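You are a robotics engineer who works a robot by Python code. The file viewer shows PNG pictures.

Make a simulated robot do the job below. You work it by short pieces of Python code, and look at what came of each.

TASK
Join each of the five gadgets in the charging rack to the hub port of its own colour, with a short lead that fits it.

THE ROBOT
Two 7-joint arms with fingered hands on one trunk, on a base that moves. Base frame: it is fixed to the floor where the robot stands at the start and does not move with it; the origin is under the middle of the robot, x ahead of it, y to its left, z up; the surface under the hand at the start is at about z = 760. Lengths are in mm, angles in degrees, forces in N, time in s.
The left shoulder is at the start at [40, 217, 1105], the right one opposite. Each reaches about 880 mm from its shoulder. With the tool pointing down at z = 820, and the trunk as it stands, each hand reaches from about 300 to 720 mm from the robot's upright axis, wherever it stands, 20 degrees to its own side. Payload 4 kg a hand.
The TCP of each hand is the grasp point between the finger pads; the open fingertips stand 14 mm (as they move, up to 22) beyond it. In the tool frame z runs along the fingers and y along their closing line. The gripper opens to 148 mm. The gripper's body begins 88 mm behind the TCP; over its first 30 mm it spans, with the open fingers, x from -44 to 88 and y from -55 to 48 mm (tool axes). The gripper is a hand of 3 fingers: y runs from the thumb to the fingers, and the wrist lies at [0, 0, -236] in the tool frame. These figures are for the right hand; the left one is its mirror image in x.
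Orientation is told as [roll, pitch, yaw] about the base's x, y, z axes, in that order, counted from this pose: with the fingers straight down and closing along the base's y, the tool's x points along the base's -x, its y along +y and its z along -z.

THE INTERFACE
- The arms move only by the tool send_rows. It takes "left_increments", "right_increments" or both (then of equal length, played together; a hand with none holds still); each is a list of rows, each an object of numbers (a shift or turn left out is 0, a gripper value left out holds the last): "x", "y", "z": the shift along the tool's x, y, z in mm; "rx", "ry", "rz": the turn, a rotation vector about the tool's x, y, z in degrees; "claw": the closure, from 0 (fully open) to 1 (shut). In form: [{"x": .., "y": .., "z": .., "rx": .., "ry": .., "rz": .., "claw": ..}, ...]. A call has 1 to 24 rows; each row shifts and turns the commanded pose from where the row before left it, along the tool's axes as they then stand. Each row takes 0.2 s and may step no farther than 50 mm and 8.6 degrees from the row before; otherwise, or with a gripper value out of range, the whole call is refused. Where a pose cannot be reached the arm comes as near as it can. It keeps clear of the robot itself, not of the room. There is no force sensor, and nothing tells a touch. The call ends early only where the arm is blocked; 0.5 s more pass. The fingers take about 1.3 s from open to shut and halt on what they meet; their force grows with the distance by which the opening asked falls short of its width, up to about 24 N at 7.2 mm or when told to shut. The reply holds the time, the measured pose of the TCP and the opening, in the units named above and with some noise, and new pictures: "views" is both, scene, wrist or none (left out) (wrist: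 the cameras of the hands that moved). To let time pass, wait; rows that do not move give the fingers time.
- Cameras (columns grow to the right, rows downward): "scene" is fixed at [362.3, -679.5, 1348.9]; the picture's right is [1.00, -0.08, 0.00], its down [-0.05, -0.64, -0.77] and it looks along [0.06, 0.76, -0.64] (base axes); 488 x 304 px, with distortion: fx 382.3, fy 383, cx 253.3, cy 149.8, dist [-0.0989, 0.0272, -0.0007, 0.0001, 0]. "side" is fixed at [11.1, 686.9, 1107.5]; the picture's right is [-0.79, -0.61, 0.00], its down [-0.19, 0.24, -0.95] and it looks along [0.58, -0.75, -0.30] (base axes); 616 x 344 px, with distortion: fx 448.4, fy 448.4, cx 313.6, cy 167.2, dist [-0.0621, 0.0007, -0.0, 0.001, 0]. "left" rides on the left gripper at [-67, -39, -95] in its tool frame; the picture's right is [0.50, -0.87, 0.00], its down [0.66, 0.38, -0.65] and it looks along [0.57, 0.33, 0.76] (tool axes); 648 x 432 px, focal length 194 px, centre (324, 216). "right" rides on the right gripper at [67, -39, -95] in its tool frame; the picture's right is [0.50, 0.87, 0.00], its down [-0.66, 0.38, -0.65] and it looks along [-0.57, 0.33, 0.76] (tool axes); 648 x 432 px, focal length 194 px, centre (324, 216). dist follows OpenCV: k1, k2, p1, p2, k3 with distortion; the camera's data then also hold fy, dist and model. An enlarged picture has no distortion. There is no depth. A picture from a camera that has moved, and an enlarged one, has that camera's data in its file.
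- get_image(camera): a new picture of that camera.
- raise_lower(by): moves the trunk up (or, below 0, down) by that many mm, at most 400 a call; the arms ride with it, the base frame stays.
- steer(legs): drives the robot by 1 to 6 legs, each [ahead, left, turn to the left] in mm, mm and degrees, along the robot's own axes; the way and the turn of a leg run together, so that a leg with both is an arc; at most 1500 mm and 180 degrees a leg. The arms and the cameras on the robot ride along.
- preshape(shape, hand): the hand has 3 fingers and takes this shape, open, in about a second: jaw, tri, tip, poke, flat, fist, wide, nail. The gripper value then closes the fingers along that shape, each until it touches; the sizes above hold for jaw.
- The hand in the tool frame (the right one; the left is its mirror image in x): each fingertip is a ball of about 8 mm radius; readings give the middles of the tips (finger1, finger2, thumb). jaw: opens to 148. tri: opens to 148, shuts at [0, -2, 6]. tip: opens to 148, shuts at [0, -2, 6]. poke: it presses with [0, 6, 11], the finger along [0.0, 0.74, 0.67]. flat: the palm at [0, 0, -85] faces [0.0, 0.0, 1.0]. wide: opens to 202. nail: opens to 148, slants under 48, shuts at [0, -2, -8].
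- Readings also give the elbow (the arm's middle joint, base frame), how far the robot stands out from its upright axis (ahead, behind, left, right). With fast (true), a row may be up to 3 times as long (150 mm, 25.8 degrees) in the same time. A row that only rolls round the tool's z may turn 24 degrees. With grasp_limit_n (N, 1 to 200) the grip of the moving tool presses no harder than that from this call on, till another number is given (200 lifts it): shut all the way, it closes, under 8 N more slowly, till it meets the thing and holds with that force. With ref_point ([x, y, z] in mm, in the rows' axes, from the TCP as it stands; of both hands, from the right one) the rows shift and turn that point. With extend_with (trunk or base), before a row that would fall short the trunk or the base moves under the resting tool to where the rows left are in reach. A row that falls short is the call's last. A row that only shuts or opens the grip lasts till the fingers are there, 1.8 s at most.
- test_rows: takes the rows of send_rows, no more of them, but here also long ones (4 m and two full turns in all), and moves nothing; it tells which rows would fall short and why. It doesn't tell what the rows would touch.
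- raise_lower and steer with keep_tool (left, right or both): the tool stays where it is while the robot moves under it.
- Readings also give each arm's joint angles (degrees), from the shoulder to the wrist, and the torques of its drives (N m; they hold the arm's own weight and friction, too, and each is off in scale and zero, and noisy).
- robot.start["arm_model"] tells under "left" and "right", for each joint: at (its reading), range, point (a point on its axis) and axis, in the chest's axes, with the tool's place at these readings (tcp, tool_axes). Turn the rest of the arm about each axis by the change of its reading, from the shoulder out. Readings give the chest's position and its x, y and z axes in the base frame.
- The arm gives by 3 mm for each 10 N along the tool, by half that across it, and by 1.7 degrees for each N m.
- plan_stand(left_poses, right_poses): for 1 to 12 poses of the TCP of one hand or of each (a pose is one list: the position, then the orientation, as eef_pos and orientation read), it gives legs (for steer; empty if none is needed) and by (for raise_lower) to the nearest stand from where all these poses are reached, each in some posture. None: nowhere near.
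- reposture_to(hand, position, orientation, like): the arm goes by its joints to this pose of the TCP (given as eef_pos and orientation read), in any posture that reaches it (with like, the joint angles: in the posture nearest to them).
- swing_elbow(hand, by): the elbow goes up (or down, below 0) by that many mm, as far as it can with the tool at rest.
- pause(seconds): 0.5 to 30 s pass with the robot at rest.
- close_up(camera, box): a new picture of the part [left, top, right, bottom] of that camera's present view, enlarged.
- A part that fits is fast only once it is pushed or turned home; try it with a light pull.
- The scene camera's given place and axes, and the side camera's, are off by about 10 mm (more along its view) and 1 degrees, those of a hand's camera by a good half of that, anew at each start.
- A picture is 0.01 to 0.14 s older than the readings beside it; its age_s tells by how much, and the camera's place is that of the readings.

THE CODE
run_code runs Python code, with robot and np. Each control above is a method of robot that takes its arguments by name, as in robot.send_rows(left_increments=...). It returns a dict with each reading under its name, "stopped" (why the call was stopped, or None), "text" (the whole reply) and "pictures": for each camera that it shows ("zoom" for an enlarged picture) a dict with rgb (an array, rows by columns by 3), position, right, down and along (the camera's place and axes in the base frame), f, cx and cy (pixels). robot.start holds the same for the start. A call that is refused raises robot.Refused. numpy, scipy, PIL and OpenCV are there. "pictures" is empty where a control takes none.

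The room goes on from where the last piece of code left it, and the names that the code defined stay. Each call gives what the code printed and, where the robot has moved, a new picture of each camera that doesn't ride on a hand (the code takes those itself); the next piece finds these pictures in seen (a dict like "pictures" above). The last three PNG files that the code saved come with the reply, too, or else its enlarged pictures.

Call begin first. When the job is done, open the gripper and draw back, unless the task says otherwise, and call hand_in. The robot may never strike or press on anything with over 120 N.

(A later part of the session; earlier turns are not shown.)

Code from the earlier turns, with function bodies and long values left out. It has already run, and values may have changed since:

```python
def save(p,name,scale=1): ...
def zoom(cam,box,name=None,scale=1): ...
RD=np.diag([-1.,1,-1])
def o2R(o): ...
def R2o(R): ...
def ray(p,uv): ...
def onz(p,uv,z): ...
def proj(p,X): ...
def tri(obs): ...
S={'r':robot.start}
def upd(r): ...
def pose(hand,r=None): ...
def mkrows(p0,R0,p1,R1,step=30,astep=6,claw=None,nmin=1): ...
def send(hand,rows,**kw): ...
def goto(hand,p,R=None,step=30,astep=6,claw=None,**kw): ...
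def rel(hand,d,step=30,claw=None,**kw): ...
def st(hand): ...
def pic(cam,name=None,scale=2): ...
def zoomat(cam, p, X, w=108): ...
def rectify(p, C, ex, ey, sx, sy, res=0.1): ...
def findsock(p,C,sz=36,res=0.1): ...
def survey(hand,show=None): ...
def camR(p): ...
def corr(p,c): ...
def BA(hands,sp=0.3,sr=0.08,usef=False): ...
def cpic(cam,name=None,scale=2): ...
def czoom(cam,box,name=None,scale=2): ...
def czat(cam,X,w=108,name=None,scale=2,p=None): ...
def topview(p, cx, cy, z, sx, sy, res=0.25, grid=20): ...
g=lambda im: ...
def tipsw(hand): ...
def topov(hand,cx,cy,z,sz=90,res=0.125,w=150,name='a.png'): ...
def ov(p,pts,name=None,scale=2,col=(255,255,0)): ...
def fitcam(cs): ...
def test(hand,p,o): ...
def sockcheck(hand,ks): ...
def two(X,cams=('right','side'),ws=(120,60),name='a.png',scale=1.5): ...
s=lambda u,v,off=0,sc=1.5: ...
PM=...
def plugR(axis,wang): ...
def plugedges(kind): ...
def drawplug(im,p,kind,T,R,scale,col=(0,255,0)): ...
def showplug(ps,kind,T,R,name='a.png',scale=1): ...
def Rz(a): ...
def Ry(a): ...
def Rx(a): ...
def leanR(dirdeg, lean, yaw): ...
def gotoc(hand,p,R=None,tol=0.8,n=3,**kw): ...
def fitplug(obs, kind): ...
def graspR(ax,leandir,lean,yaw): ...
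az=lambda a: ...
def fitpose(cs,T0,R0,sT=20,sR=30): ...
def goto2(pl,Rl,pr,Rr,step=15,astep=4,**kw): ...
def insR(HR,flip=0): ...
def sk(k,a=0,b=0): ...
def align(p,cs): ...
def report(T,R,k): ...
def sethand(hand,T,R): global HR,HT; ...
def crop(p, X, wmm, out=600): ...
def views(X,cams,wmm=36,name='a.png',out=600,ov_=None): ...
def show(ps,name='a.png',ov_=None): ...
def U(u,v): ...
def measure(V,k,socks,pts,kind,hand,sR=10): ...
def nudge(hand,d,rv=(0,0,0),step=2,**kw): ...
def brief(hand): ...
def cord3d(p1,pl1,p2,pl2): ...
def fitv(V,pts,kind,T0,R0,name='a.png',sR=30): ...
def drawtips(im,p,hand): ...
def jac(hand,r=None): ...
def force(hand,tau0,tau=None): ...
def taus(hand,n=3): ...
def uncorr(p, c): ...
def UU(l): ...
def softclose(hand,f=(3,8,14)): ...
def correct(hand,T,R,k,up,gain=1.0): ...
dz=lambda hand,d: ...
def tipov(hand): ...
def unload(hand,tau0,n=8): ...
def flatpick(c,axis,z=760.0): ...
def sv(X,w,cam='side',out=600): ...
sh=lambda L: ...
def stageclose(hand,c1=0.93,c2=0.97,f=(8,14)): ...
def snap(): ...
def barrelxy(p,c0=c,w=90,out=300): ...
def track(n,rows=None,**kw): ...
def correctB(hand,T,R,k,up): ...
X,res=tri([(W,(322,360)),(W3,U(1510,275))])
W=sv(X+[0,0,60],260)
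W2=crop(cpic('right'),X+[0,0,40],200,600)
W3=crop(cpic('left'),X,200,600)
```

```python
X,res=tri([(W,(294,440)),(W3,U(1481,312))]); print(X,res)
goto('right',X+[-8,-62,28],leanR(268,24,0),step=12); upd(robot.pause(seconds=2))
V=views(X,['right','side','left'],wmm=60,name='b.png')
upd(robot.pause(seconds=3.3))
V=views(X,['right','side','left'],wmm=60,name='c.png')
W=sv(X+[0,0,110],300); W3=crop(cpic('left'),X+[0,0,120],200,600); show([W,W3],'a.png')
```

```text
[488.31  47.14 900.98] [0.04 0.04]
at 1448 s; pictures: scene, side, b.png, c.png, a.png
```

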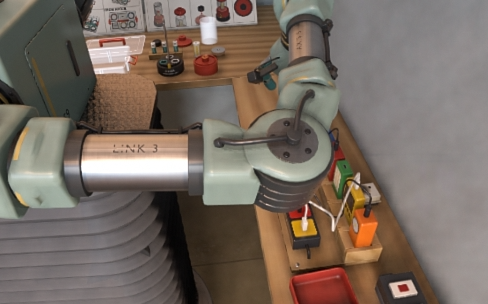

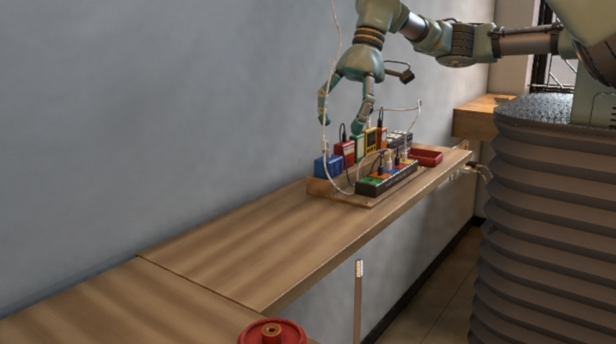

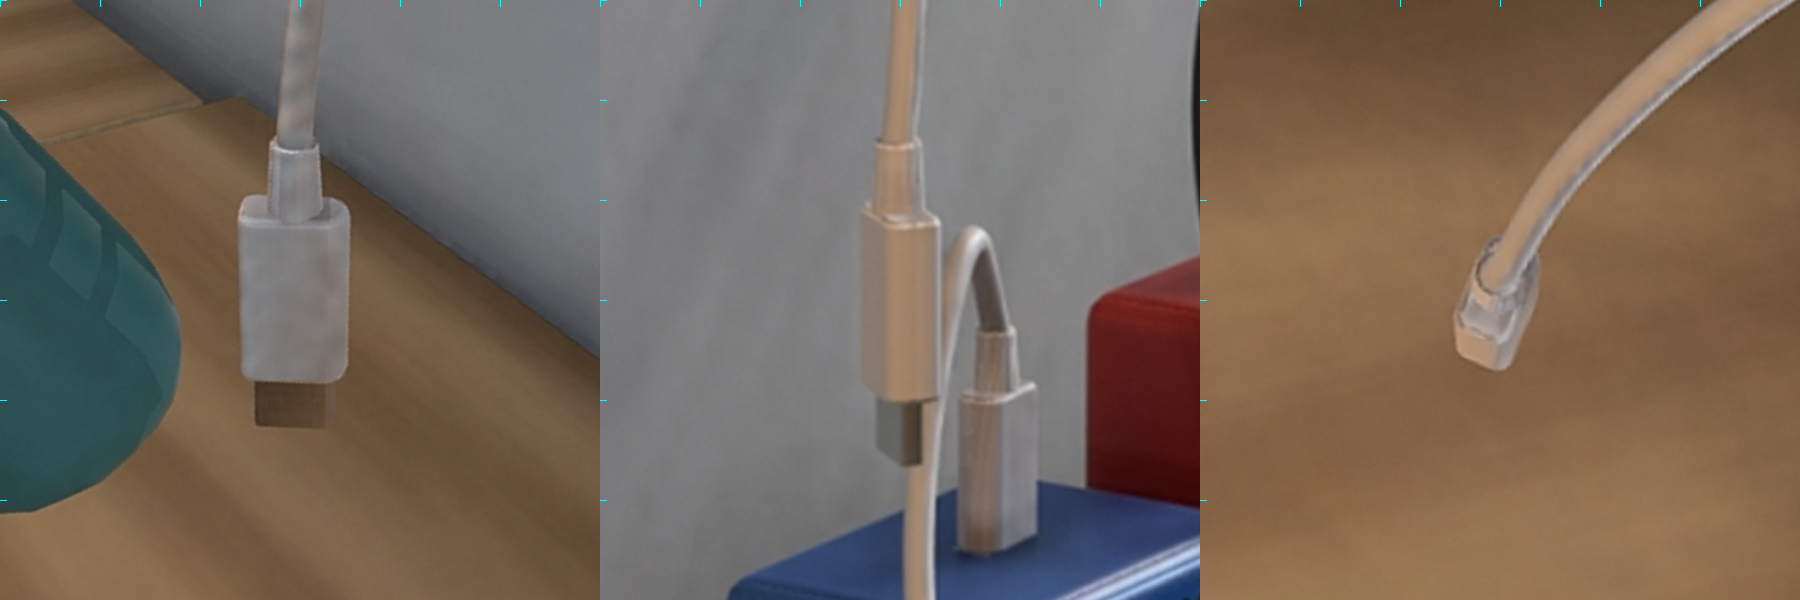

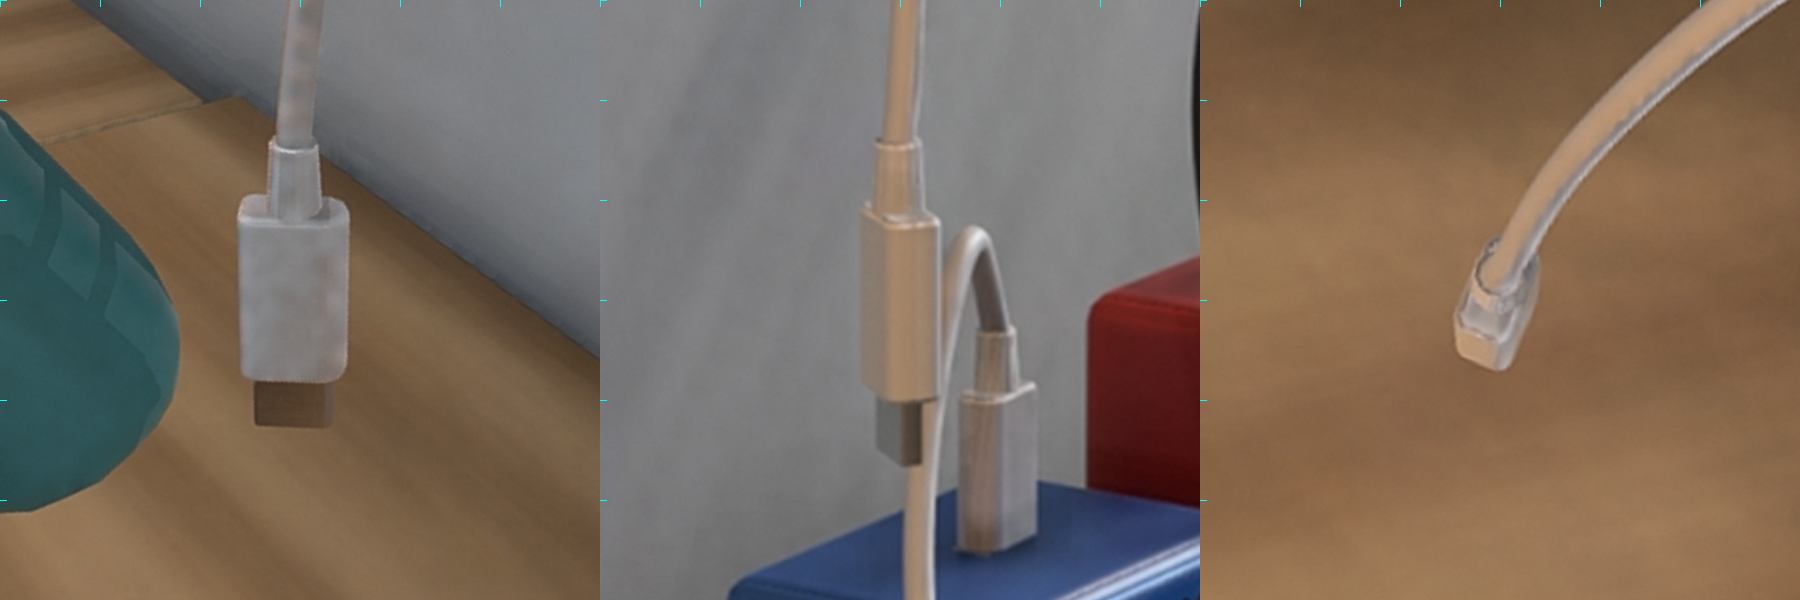

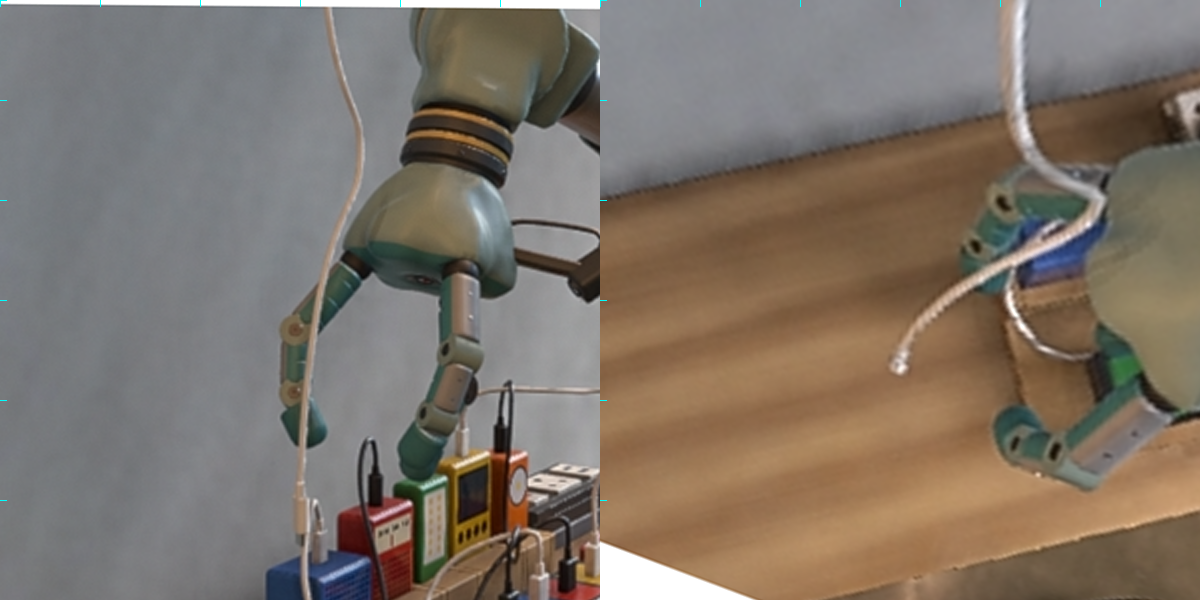

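```python
print(S['r']['right_joint angles'],S['r']['right_elbow'])
for p,R,nm in [([480,40,905],leanR(230,22,-45),'y40 Y-45'),([480,40,905],leanR(240,22,-30),'y40 Y-30'),([480,-20,905],leanR(225,22,-55),'y-20 Y-55'),([480,-60,915],leanR(215,22,-60),'y-60 Y-60'),
               ([560,-180,890],Rz(-57)@RD,'gG -57'),([560,-180,890],Rz(62.75)@RD,'gG 63')]:
    print(nm,test('right',p,R)['text'][:420].replace('\n',' | '))
```

```text
[82.2, 4.6, -70.7, 89.4, -127.9, 101.8, 140.4] [402.6, -371.8, 1065.4]
y40 Y-45 right hand would fall short: row 3 (row 3: joint 5, 7 at its end (1 is at the shoulder); short by 6.0 mm and 4.0 degrees; another posture of the arm reaches the last pose; with extend_with the robot looks for a place from which the rows are in reach) | right fingertips at the last pose, as now bent (base frame): [[473.0, 76.0, 905.0], [519.0, 30.0, 903.0], [458.0, 16.0, 883.0]]
y40 Y-30 every row is in reach | right fingertips at the last pose, as now bent (base frame): [[464.0, 73.0, 904.0], [520.0, 40.0, 905.0], [465.0, 11.0, 883.0]]
y-20 Y-55 right hand would fall short: row 3 (row 3: joint 5, 7 at its end (1 is at the shoulder); short by 6.0 mm and 12.0 degrees; another posture of the arm reaches the last pose; with extend_with the robot looks for a place from which the rows are in reach) | right fingertips at the last pose, as now bent (base frame): [[479.0, 17.0, 907.0], [517.0, -36.0, 903.0], [454.0, -39.0, 884.0]]
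y-60 Y-60 right hand would fall short: row 3 (row 3: joint 5, 7 at its end (1 is at the shoulder); short by 13.0 mm and 17.0 degrees; another posture of the arm reaches the last pose; with extend_with the robot looks for a place from which the rows are in reach) | right fingertips at the last pose, as now bent (base frame): [[482.0, -23.0, 916.0], [515.0, -79.0, 914.0], [452.0, -77.0, 894.0]]
gG -57 every row is in reach | right fingertips at the last pose, as now bent (base frame): [[560.0, -144.0, 882.0], [595.0, -198.0, 882.0], [529.0, -202.0, 882.0]]
gG 63 every row is in reach | right fingertips at the last pose, as now bent (base frame): [[529.0, -201.0, 882.0], [559.0, -143.0, 882.0], [595.0, -198.0, 882.0]]
at 1448 s; pictures: scene, side
```

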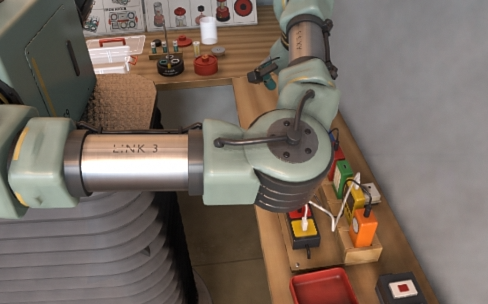

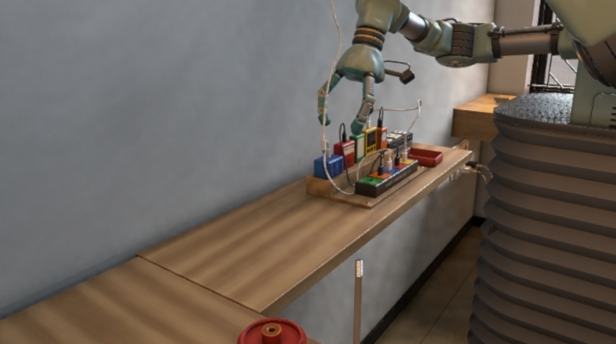

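```python
goto('right',[470,-170,1010],leanR(268,24,0),step=20)
pts=[[488,-10,1245],[486,-40,1245],[470,-55,1245],[455,-45,1245],[452,-20,1245],[460,10,1243],[472,40,1240]]
rows=[];p0,R0=pose('left')
for p in pts:
    rows+=mkrows(p0,R0,np.array(p,float),R0,5,6); p0=np.array(p,float)
send('left',rows); upd(robot.pause(seconds=4))
print(pose('left')[0])
W=sv([480,50,1010],300); W3=crop(cpic('left'),[480,50,1010],200,600); show([W,W3],'a.png')
```

```text
[ 471.7   40.  1239.9]
at 1464 s; pictures: scene, side, a.png
```

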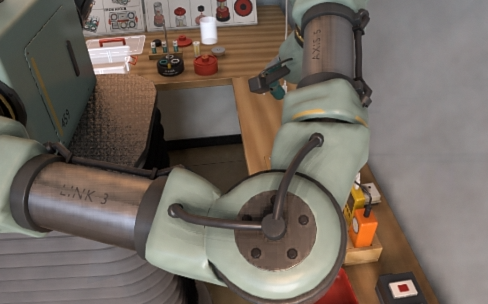

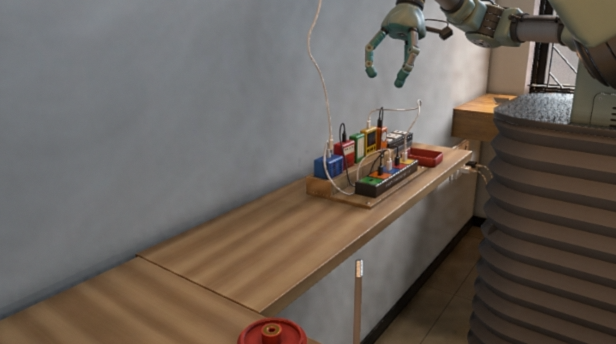

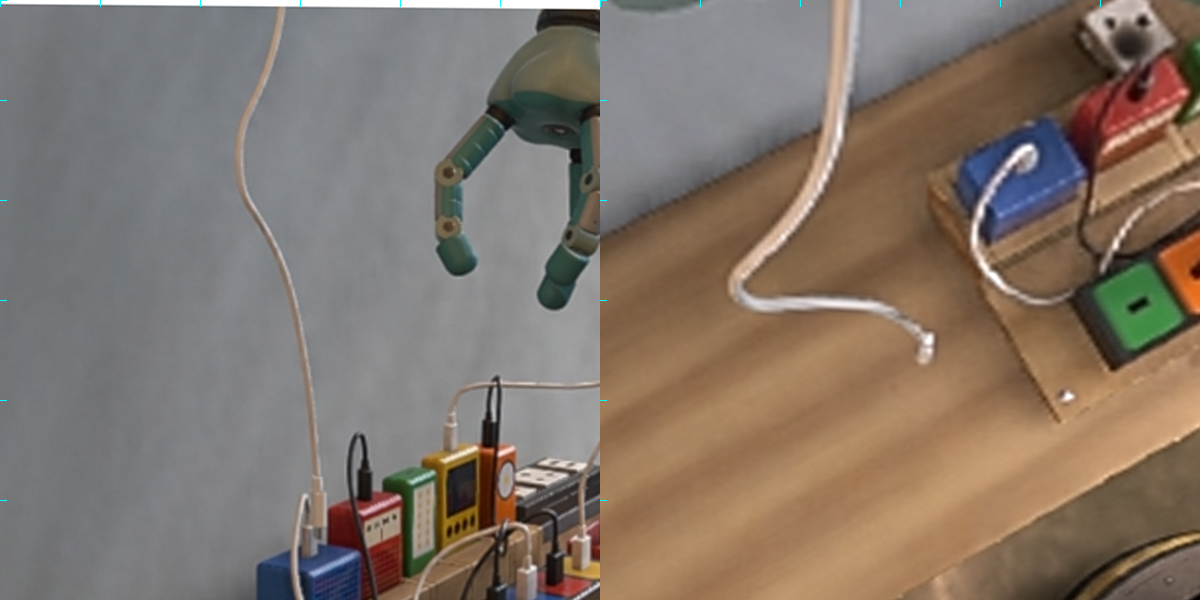

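```python
X,res=tri([(W,(319,510)),(W3,U(927,346))]); print(X,res)
goto('right',X+[0,-110,70],leanR(262,18,-8),step=20)
goto('right',X+[-8,-58,25],leanR(260,16,-10),step=12); upd(robot.pause(seconds=2))
V=views(X,['right','side','left'],wmm=60,name='a.png')
```

```text
[478.97  36.34 899.49] [0.88 0.88]
at 1469 s; pictures: scene, side, a.png
```

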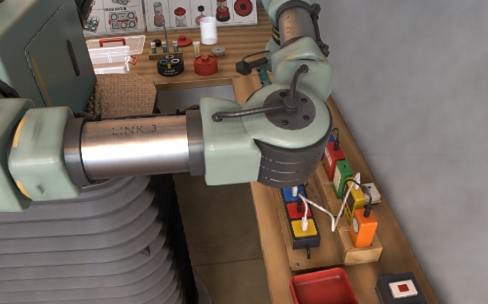

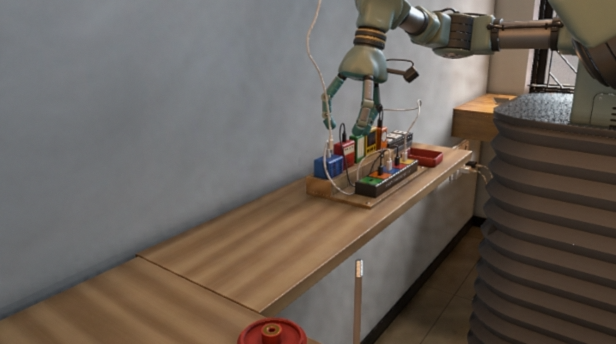

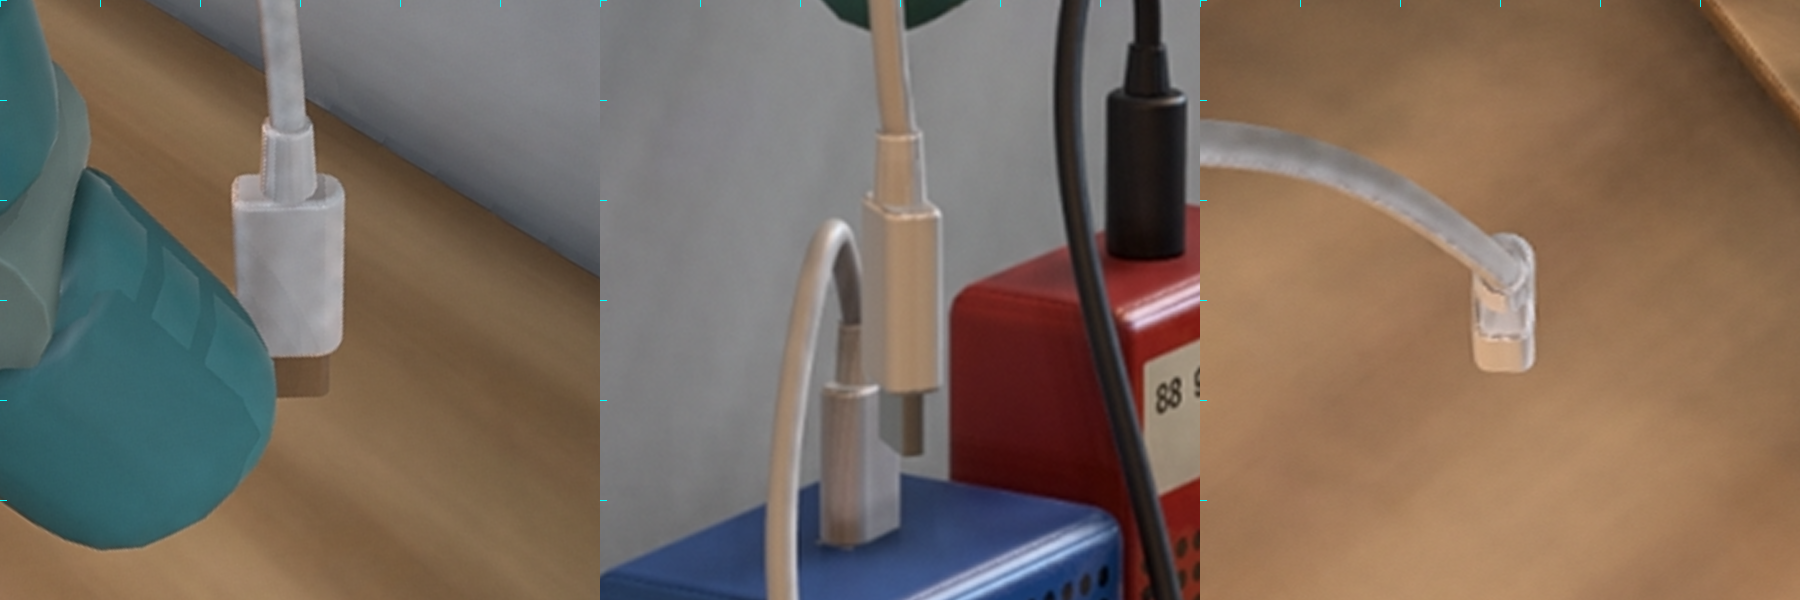

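```python
print(PM['C'])
TC,RC=fitv(V,[(287,128,(0,0,-31.6)),(899,133,(0,0,-31.6)),(1500,280,(0,0,-31.6)),(329,395,(-4.15,-1.25,0)),(902,457,(4.15,1.25,0)),(923,455,(4.15,-1.25,0)),(880,438,(-4.15,1.25,0))],'C',X-[0,0,15],plugR([0,0,-1],143),name='b.png')
c=TC-16.5*RC[:,2]; R=leanR(258,16,-3)
goto('right',c-6*R[:,2]+30*az(258),R,step=8)
gotoc('right',c-6*R[:,2],R,step=4,tol=0.6); print(tipsw('right').mean(0),c)
send('right',[{'claw':0.68},{'claw':0.76},{'claw':0.84}],grasp_limit_n=3); upd(robot.pause(seconds=0.7))
V=views(c,['right','side'],wmm=60,ov_=tipov('right'))
```

```text
{'bw': 10.5, 'bt': 6.0, 'bl': 18.5, 'mw': 8.3, 'mt': 2.5, 'ml': 6.6, 'rl': 6.5}
res mm [-0.25  1.66 -0.16 -0.13 -0.79 -0.01 -0.63  1.08 -0.06 -0.67  0.16 -0.72 -0.96 -0.81]
tip [478.02  38.11 885.62] axis [-0.01  0.01 -1.  ] width az 147.7
[479.25  39.34 902.06] [478.13  37.95 902.12]
at 1478 s; pictures: scene, side, b.png, a.png
```

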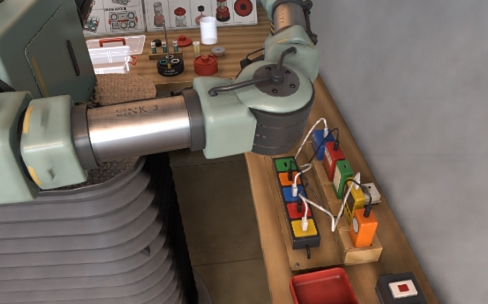

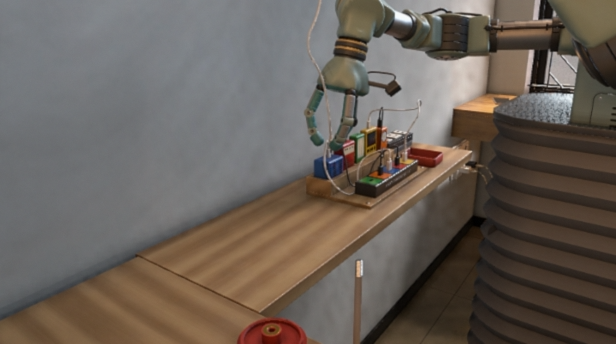

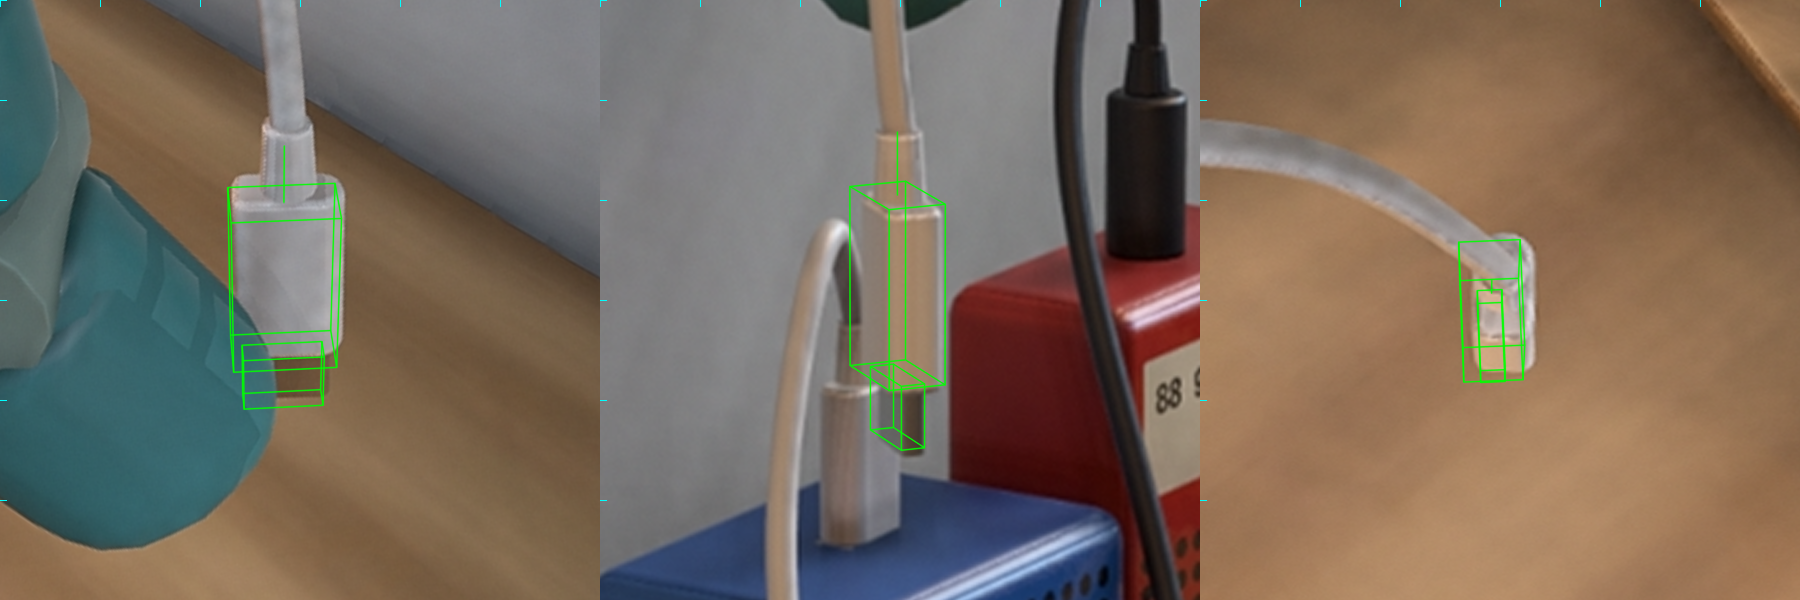

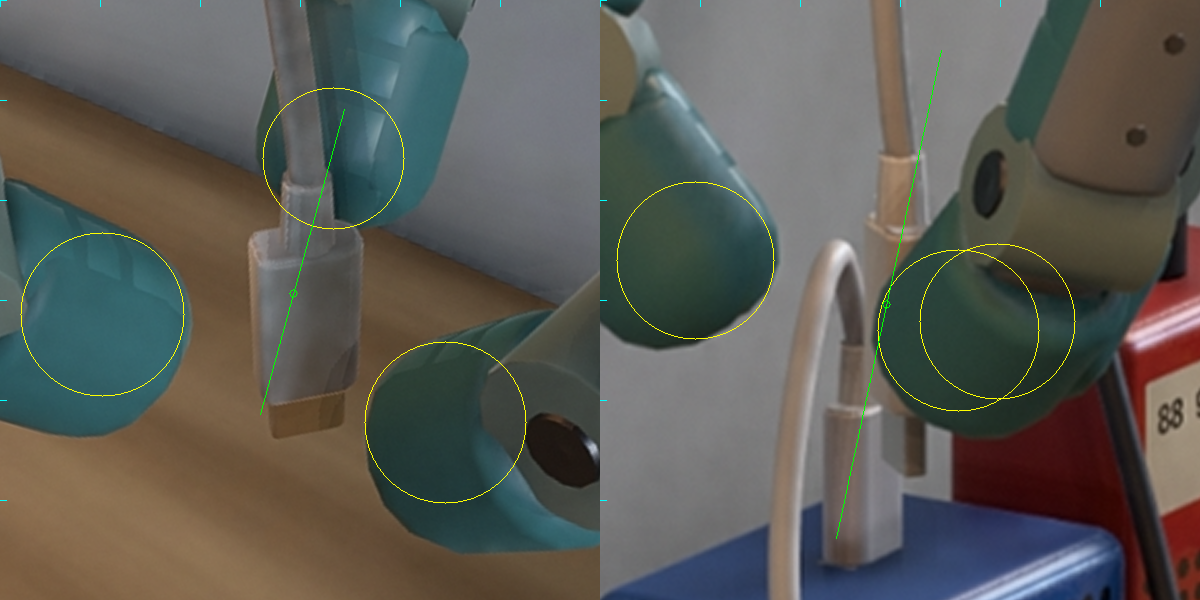

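```python
send('right',[dz('right',[-0.8,-1.6,0]),{}])
send('right',[{'claw':0.955}],grasp_limit_n=3); print(S['r']['right_gripper_width'],S['r']['right_fingertips'])
V0=views(c,['right','side'],wmm=60,ov_=tipov('right'),name='b.png')
R2=leanR(262,14,45)
goto('right',c-6*R2[:,2],R2,step=4,astep=4)
V1=views(c,['right','side','left'],wmm=60,ov_=tipov('right'),name='c.png')
send('right',[{'claw':0.9},{'claw':0.82},{'claw':0.7}])
R=leanR(256,16,-14)
goto('right',c-6*R[:,2],R,step=4,astep=5); upd(robot.pause(seconds=2.5))
V=views(c,['right','side','left'],wmm=60,ov_=tipov('right'))
```

```text
8.4 [[8.8, 4.8, 5.1], [-9.6, 4.9, 4.8], [0.1, -10.1, 5.2]]
at 1490 s; pictures: scene, side, b.png, c.png, a.png
```

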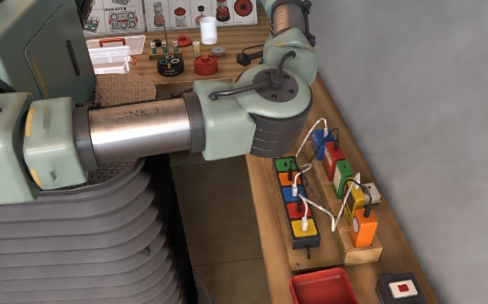

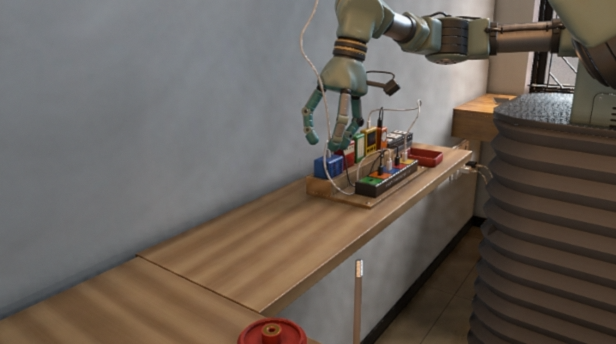

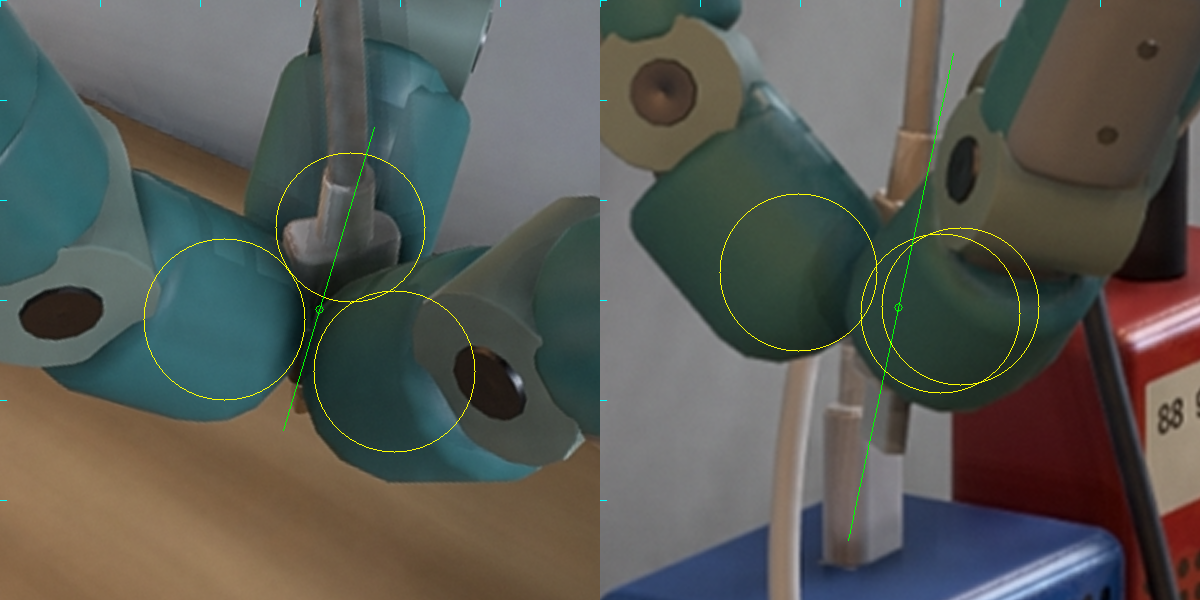

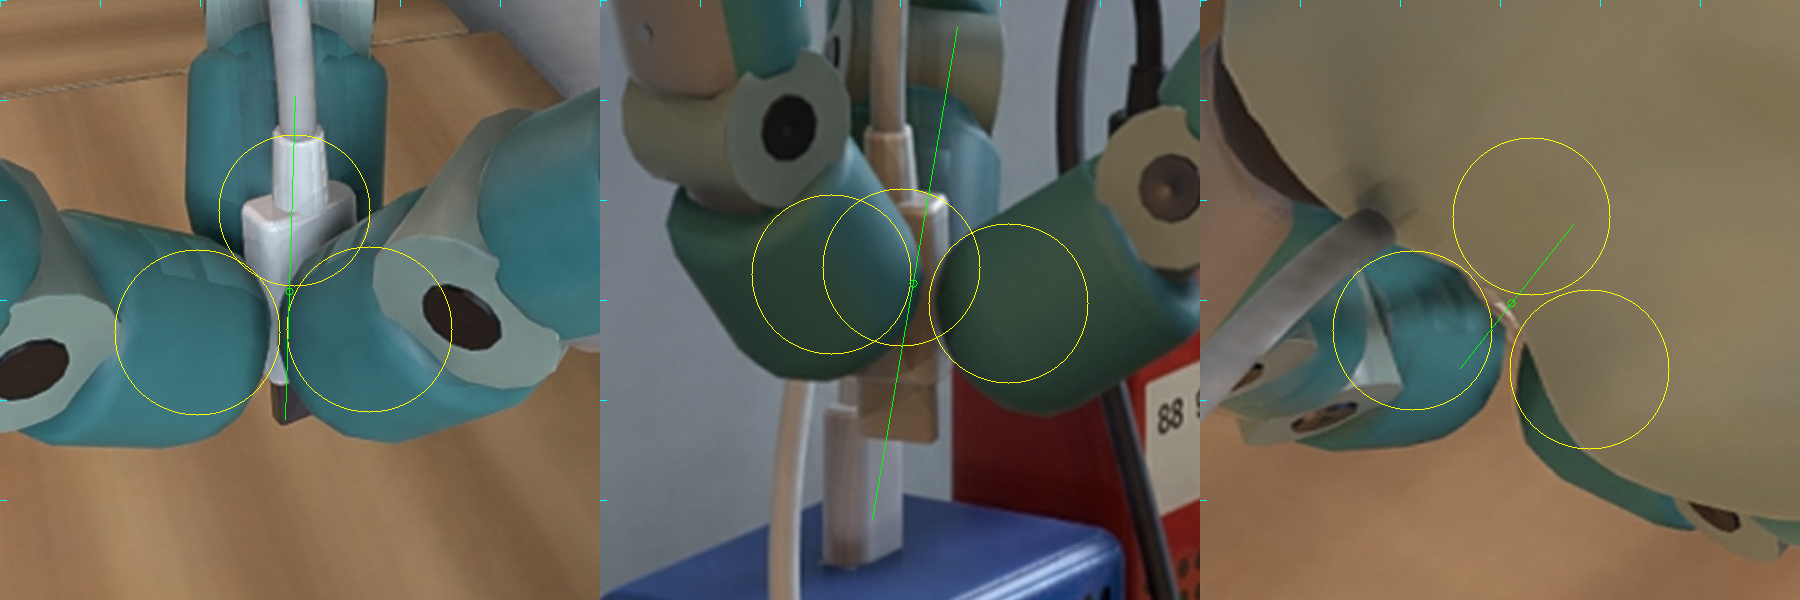

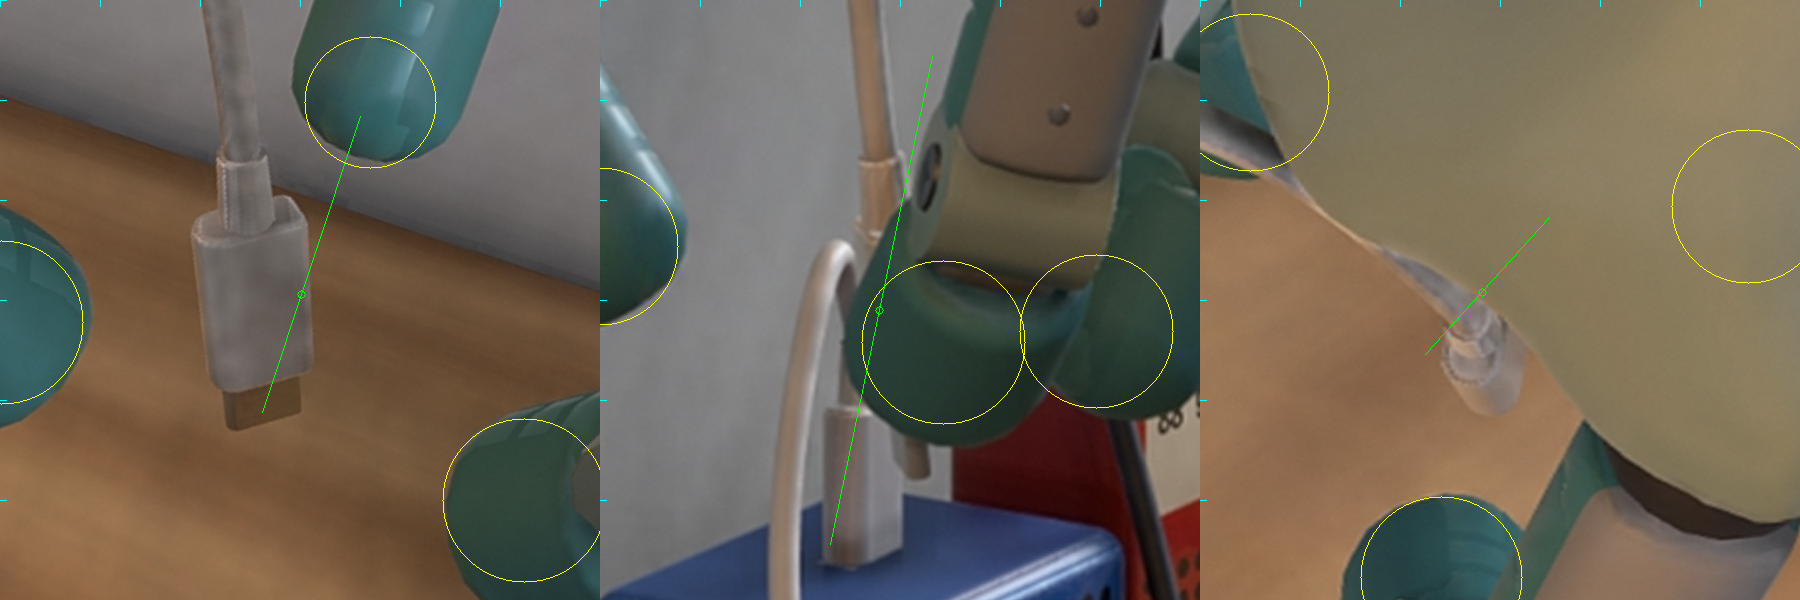

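```python
for p,R_,nm in [([560,-175,890],Rz(-70)@RD,'gG -70'),([560,-175,890],Rz(-80)@RD,'gG -80'),([560,-175,890],leanR(90,6,-62),'gG lean+y'),([560,-175,890],leanR(180,6,-62),'gG lean-x'),([560,-175,890],leanR(0,6,-62),'gG lean+x'),([550,-150,1020],Rz(-57)@RD,'high -57'),
      ([478,36,908],leanR(262,16,110),'Y110 pick')]:
    print(nm,test('right',p,R_)['text'][:300].replace('\n',' | '))
```

```text
gG -70 every row is in reach | right fingertips at the last pose, as now bent (base frame): [[564.0, -146.0, 884.0], [582.0, -195.0, 883.0], [530.0, -186.0, 883.0]]
gG -80 right hand would fall short: row 4 (row 4: joint 5, 7 at its end (1 is at the shoulder); short by 8.0 mm and 3.0 degrees; another posture of the arm reaches the last pose; with extend_with the robot looks for a place from which the rows are in reach) | right fingertips at the last pose, as now bent (b
gG lean+y every row is in reach | right fingertips at the last pose, as now bent (base frame): [[560.0, -146.0, 881.0], [584.0, -192.0, 885.0], [532.0, -190.0, 885.0]]
gG lean-x every row is in reach | right fingertips at the last pose, as now bent (base frame): [[560.0, -146.0, 885.0], [585.0, -191.0, 886.0], [533.0, -190.0, 881.0]]
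gG lean+x every row is in reach | right fingertips at the last pose, as now bent (base frame): [[559.0, -145.0, 884.0], [583.0, -191.0, 881.0], [532.0, -189.0, 886.0]]
high -57 every row is in reach | right fingertips at the last pose, as now bent (base frame): [[547.0, -121.0, 1015.0], [576.0, -165.0, 1013.0], [524.0, -167.0, 1013.0]]
Y110 pick every row is in reach | right fingertips at the last pose, as now bent (base frame): [[472.0, 9.0, 895.0], [455.0, 56.0, 907.0], [506.0, 47.0, 906.0]]
at 1490 s; pictures: scene, side
```

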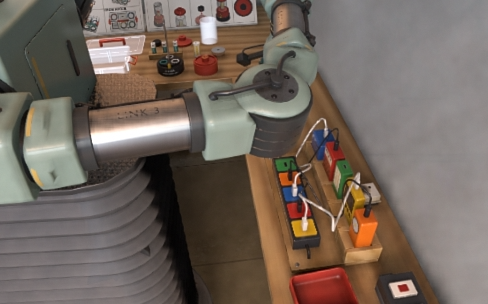

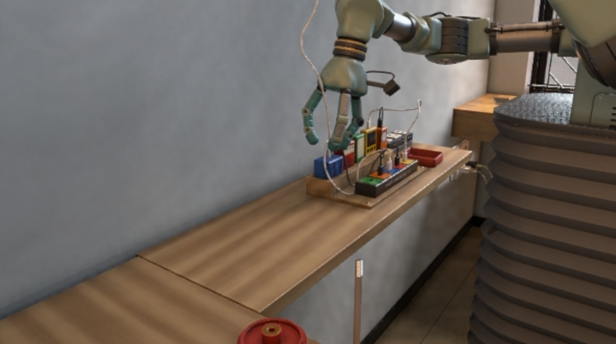

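```python
a=tri([(V[0],U(263,418)),(V[1],U(912,472))]); b=tri([(V[0],U(241,162)),(V[1],U(882,160)),(V[2],U(1472,335))]); print(a,b)
ax=(a[0]-b[0]); ax/=np.linalg.norm(ax); c=a[0]-ax*17.5; print(c,ax)
R=leanR(258,15,-6)
gotoc('right',c-6*R[:,2],R,step=3,astep=2,tol=0.6); print(tipsw('right').mean(0),c)
send('right',[{'claw':0.77},{'claw':0.84}],grasp_limit_n=3); upd(robot.pause(seconds=0.7))
V=views(c,['right','side'],wmm=60,ov_=tipov('right'))
```

```text
(array([474.87,  40.73, 885.58]), array([0.23, 0.23])) (array([475.5 ,  43.61, 918.16]), array([0.92, 0.62, 1.17]))
[475.21  42.27 903.01] [-0.02 -0.09 -1.  ]
[475.9   42.66 904.09] [475.21  42.27 903.01]
at 1496 s; pictures: scene, side, a.png
```

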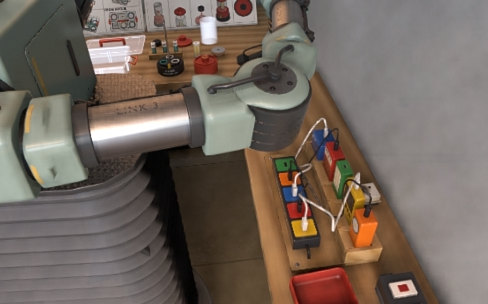

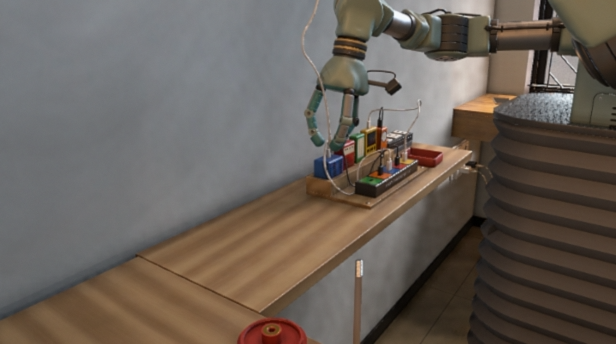

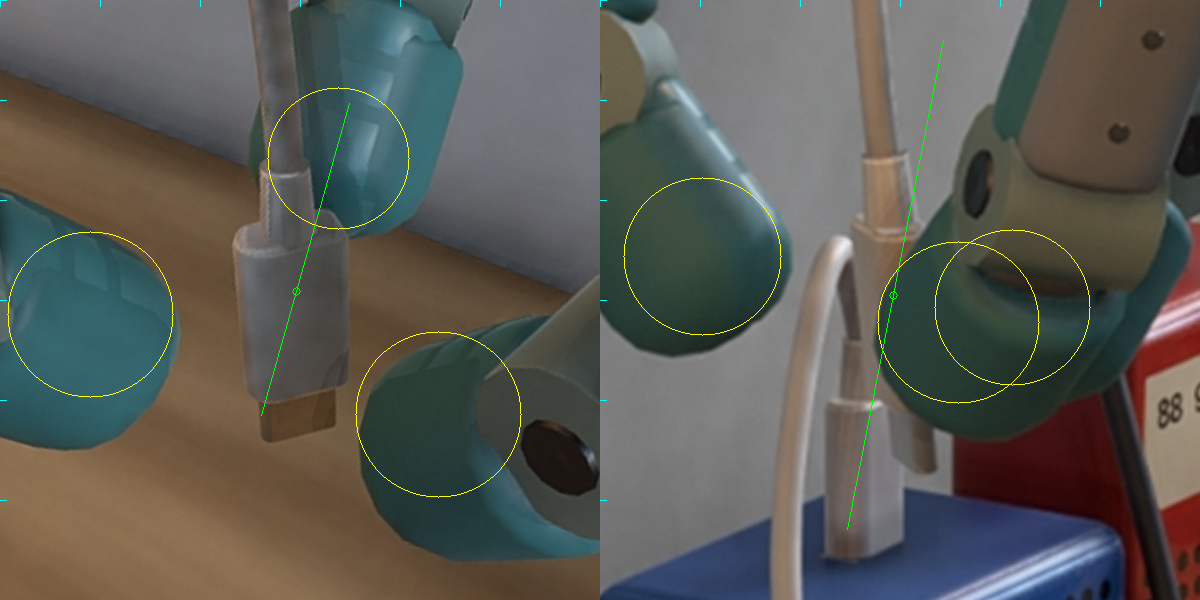

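```python
send('right',[{'claw':0.94}],grasp_limit_n=3); print(S['r']['right_gripper_width'],S['r']['right_fingertips'])
send('right',[{'claw':0.97},{}],grasp_limit_n=6); print(S['r']['right_gripper_width'],S['r']['right_fingertips'])
send('right',[{},{}],grasp_limit_n=10); print(S['r']['right_gripper_width'],S['r']['right_fingertips'])
V=views(c,['right','side'],wmm=50,ov_=tipov('right'))
```

```text
11.1 [[10.1, 6.2, 4.6], [-8.9, 5.5, 4.7], [-0.4, -12.0, 4.3]]
10.6 [[9.2, 5.8, 3.7], [-8.9, 5.5, 4.7], [-0.6, -10.6, 4.6]]
10.5 [[9.1, 5.7, 4.1], [-7.5, 5.1, 4.7], [-0.6, -10.6, 4.6]]
at 1498 s; pictures: scene, side, a.png
```

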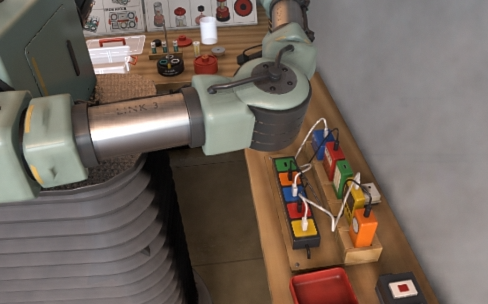

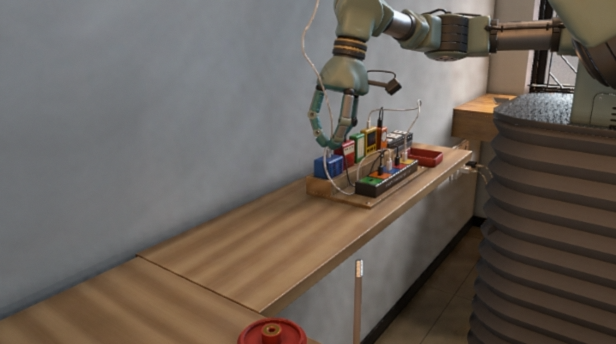

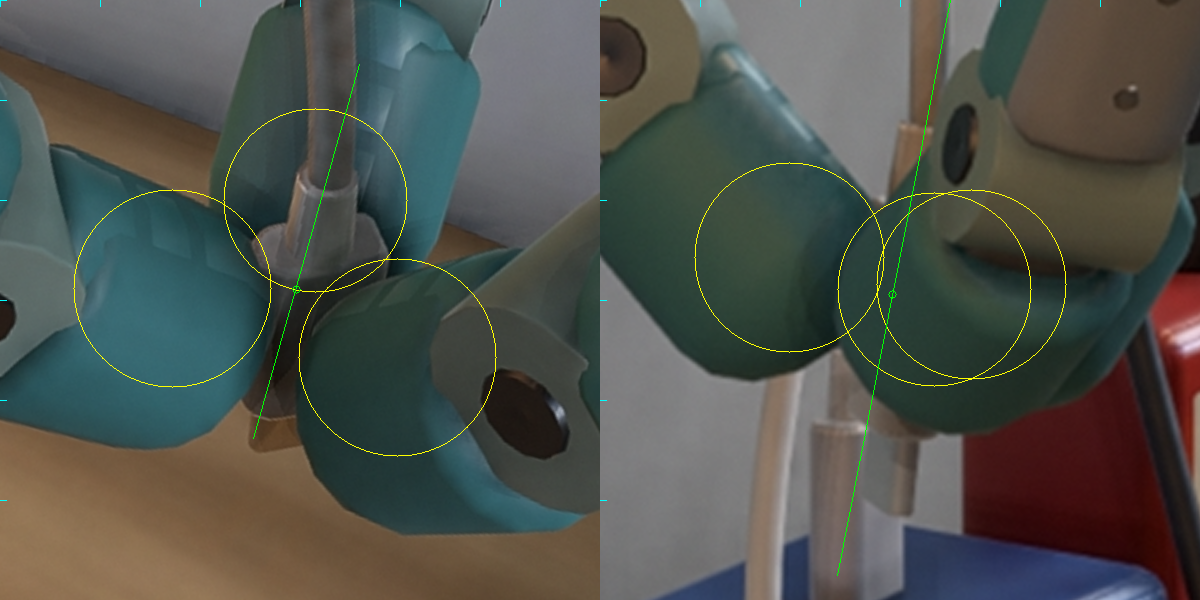

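```python
TC,RC=fitv(V,[(328,180,(0,0,-31.6)),(921,128,(0,0,-31.6)),(256,451,(4.15,-1.25,0)),(911,514,(4.15,-1.25,0)),(890,516,(4.15,1.25,0)),(868,490,(-4.15,1.25,0))],'C',c-[0,0,17],plugR([0,0.15,-1],143),name='b.png')
sethand('right',TC,RC)
goto2([440,90,1170],Rz(140)@RD,[495,10,970],leanR(262,8,8),step=12,astep=4)
goto2([400,130,1040],Rz(114)@RD,[515,-45,1070],Rz(25)@RD,step=12,astep=3)
goto2([405,105,945],Rz(110)@RD,[508,-30,1142],Rz(20)@RD,step=12,astep=3)
goto('left',[425,90,895],step=10)
print(pose('left')[0],pose('right')[0],S['r']['right_fingertips'],S['r']['left_gripper_width'])
W=sv([480,40,980],420); W2=sv([480,40,900],300,cam='scene')
V=views(pose('right')[0],['right'],wmm=60,name='c.png',ov_=tipov('right'))
show([W,W2]+V,'a.png')
```

```text
res mm [ 0.01 -0.09  0.04  0.29 -0.02  0.09  0.34 -0.04 -0.36 -0.3  -0.03  0.07]
tip [475.72  42.82 885.53] axis [ 0.02  0.11 -0.99] width az 136.4
in hand [ 0.27 -4.72 23.45] axis [ 0.02 -0.15  0.99] width az 37.2
[422.9  89.  894.5] [ 507.2  -30.4 1140. ] [[9.1, 5.7, 4.1], [-7.8, 4.8, 3.6], [-0.6, -10.6, 4.6]] 18.4
at 1510 s; pictures: scene, side, b.png, c.png, a.png
```

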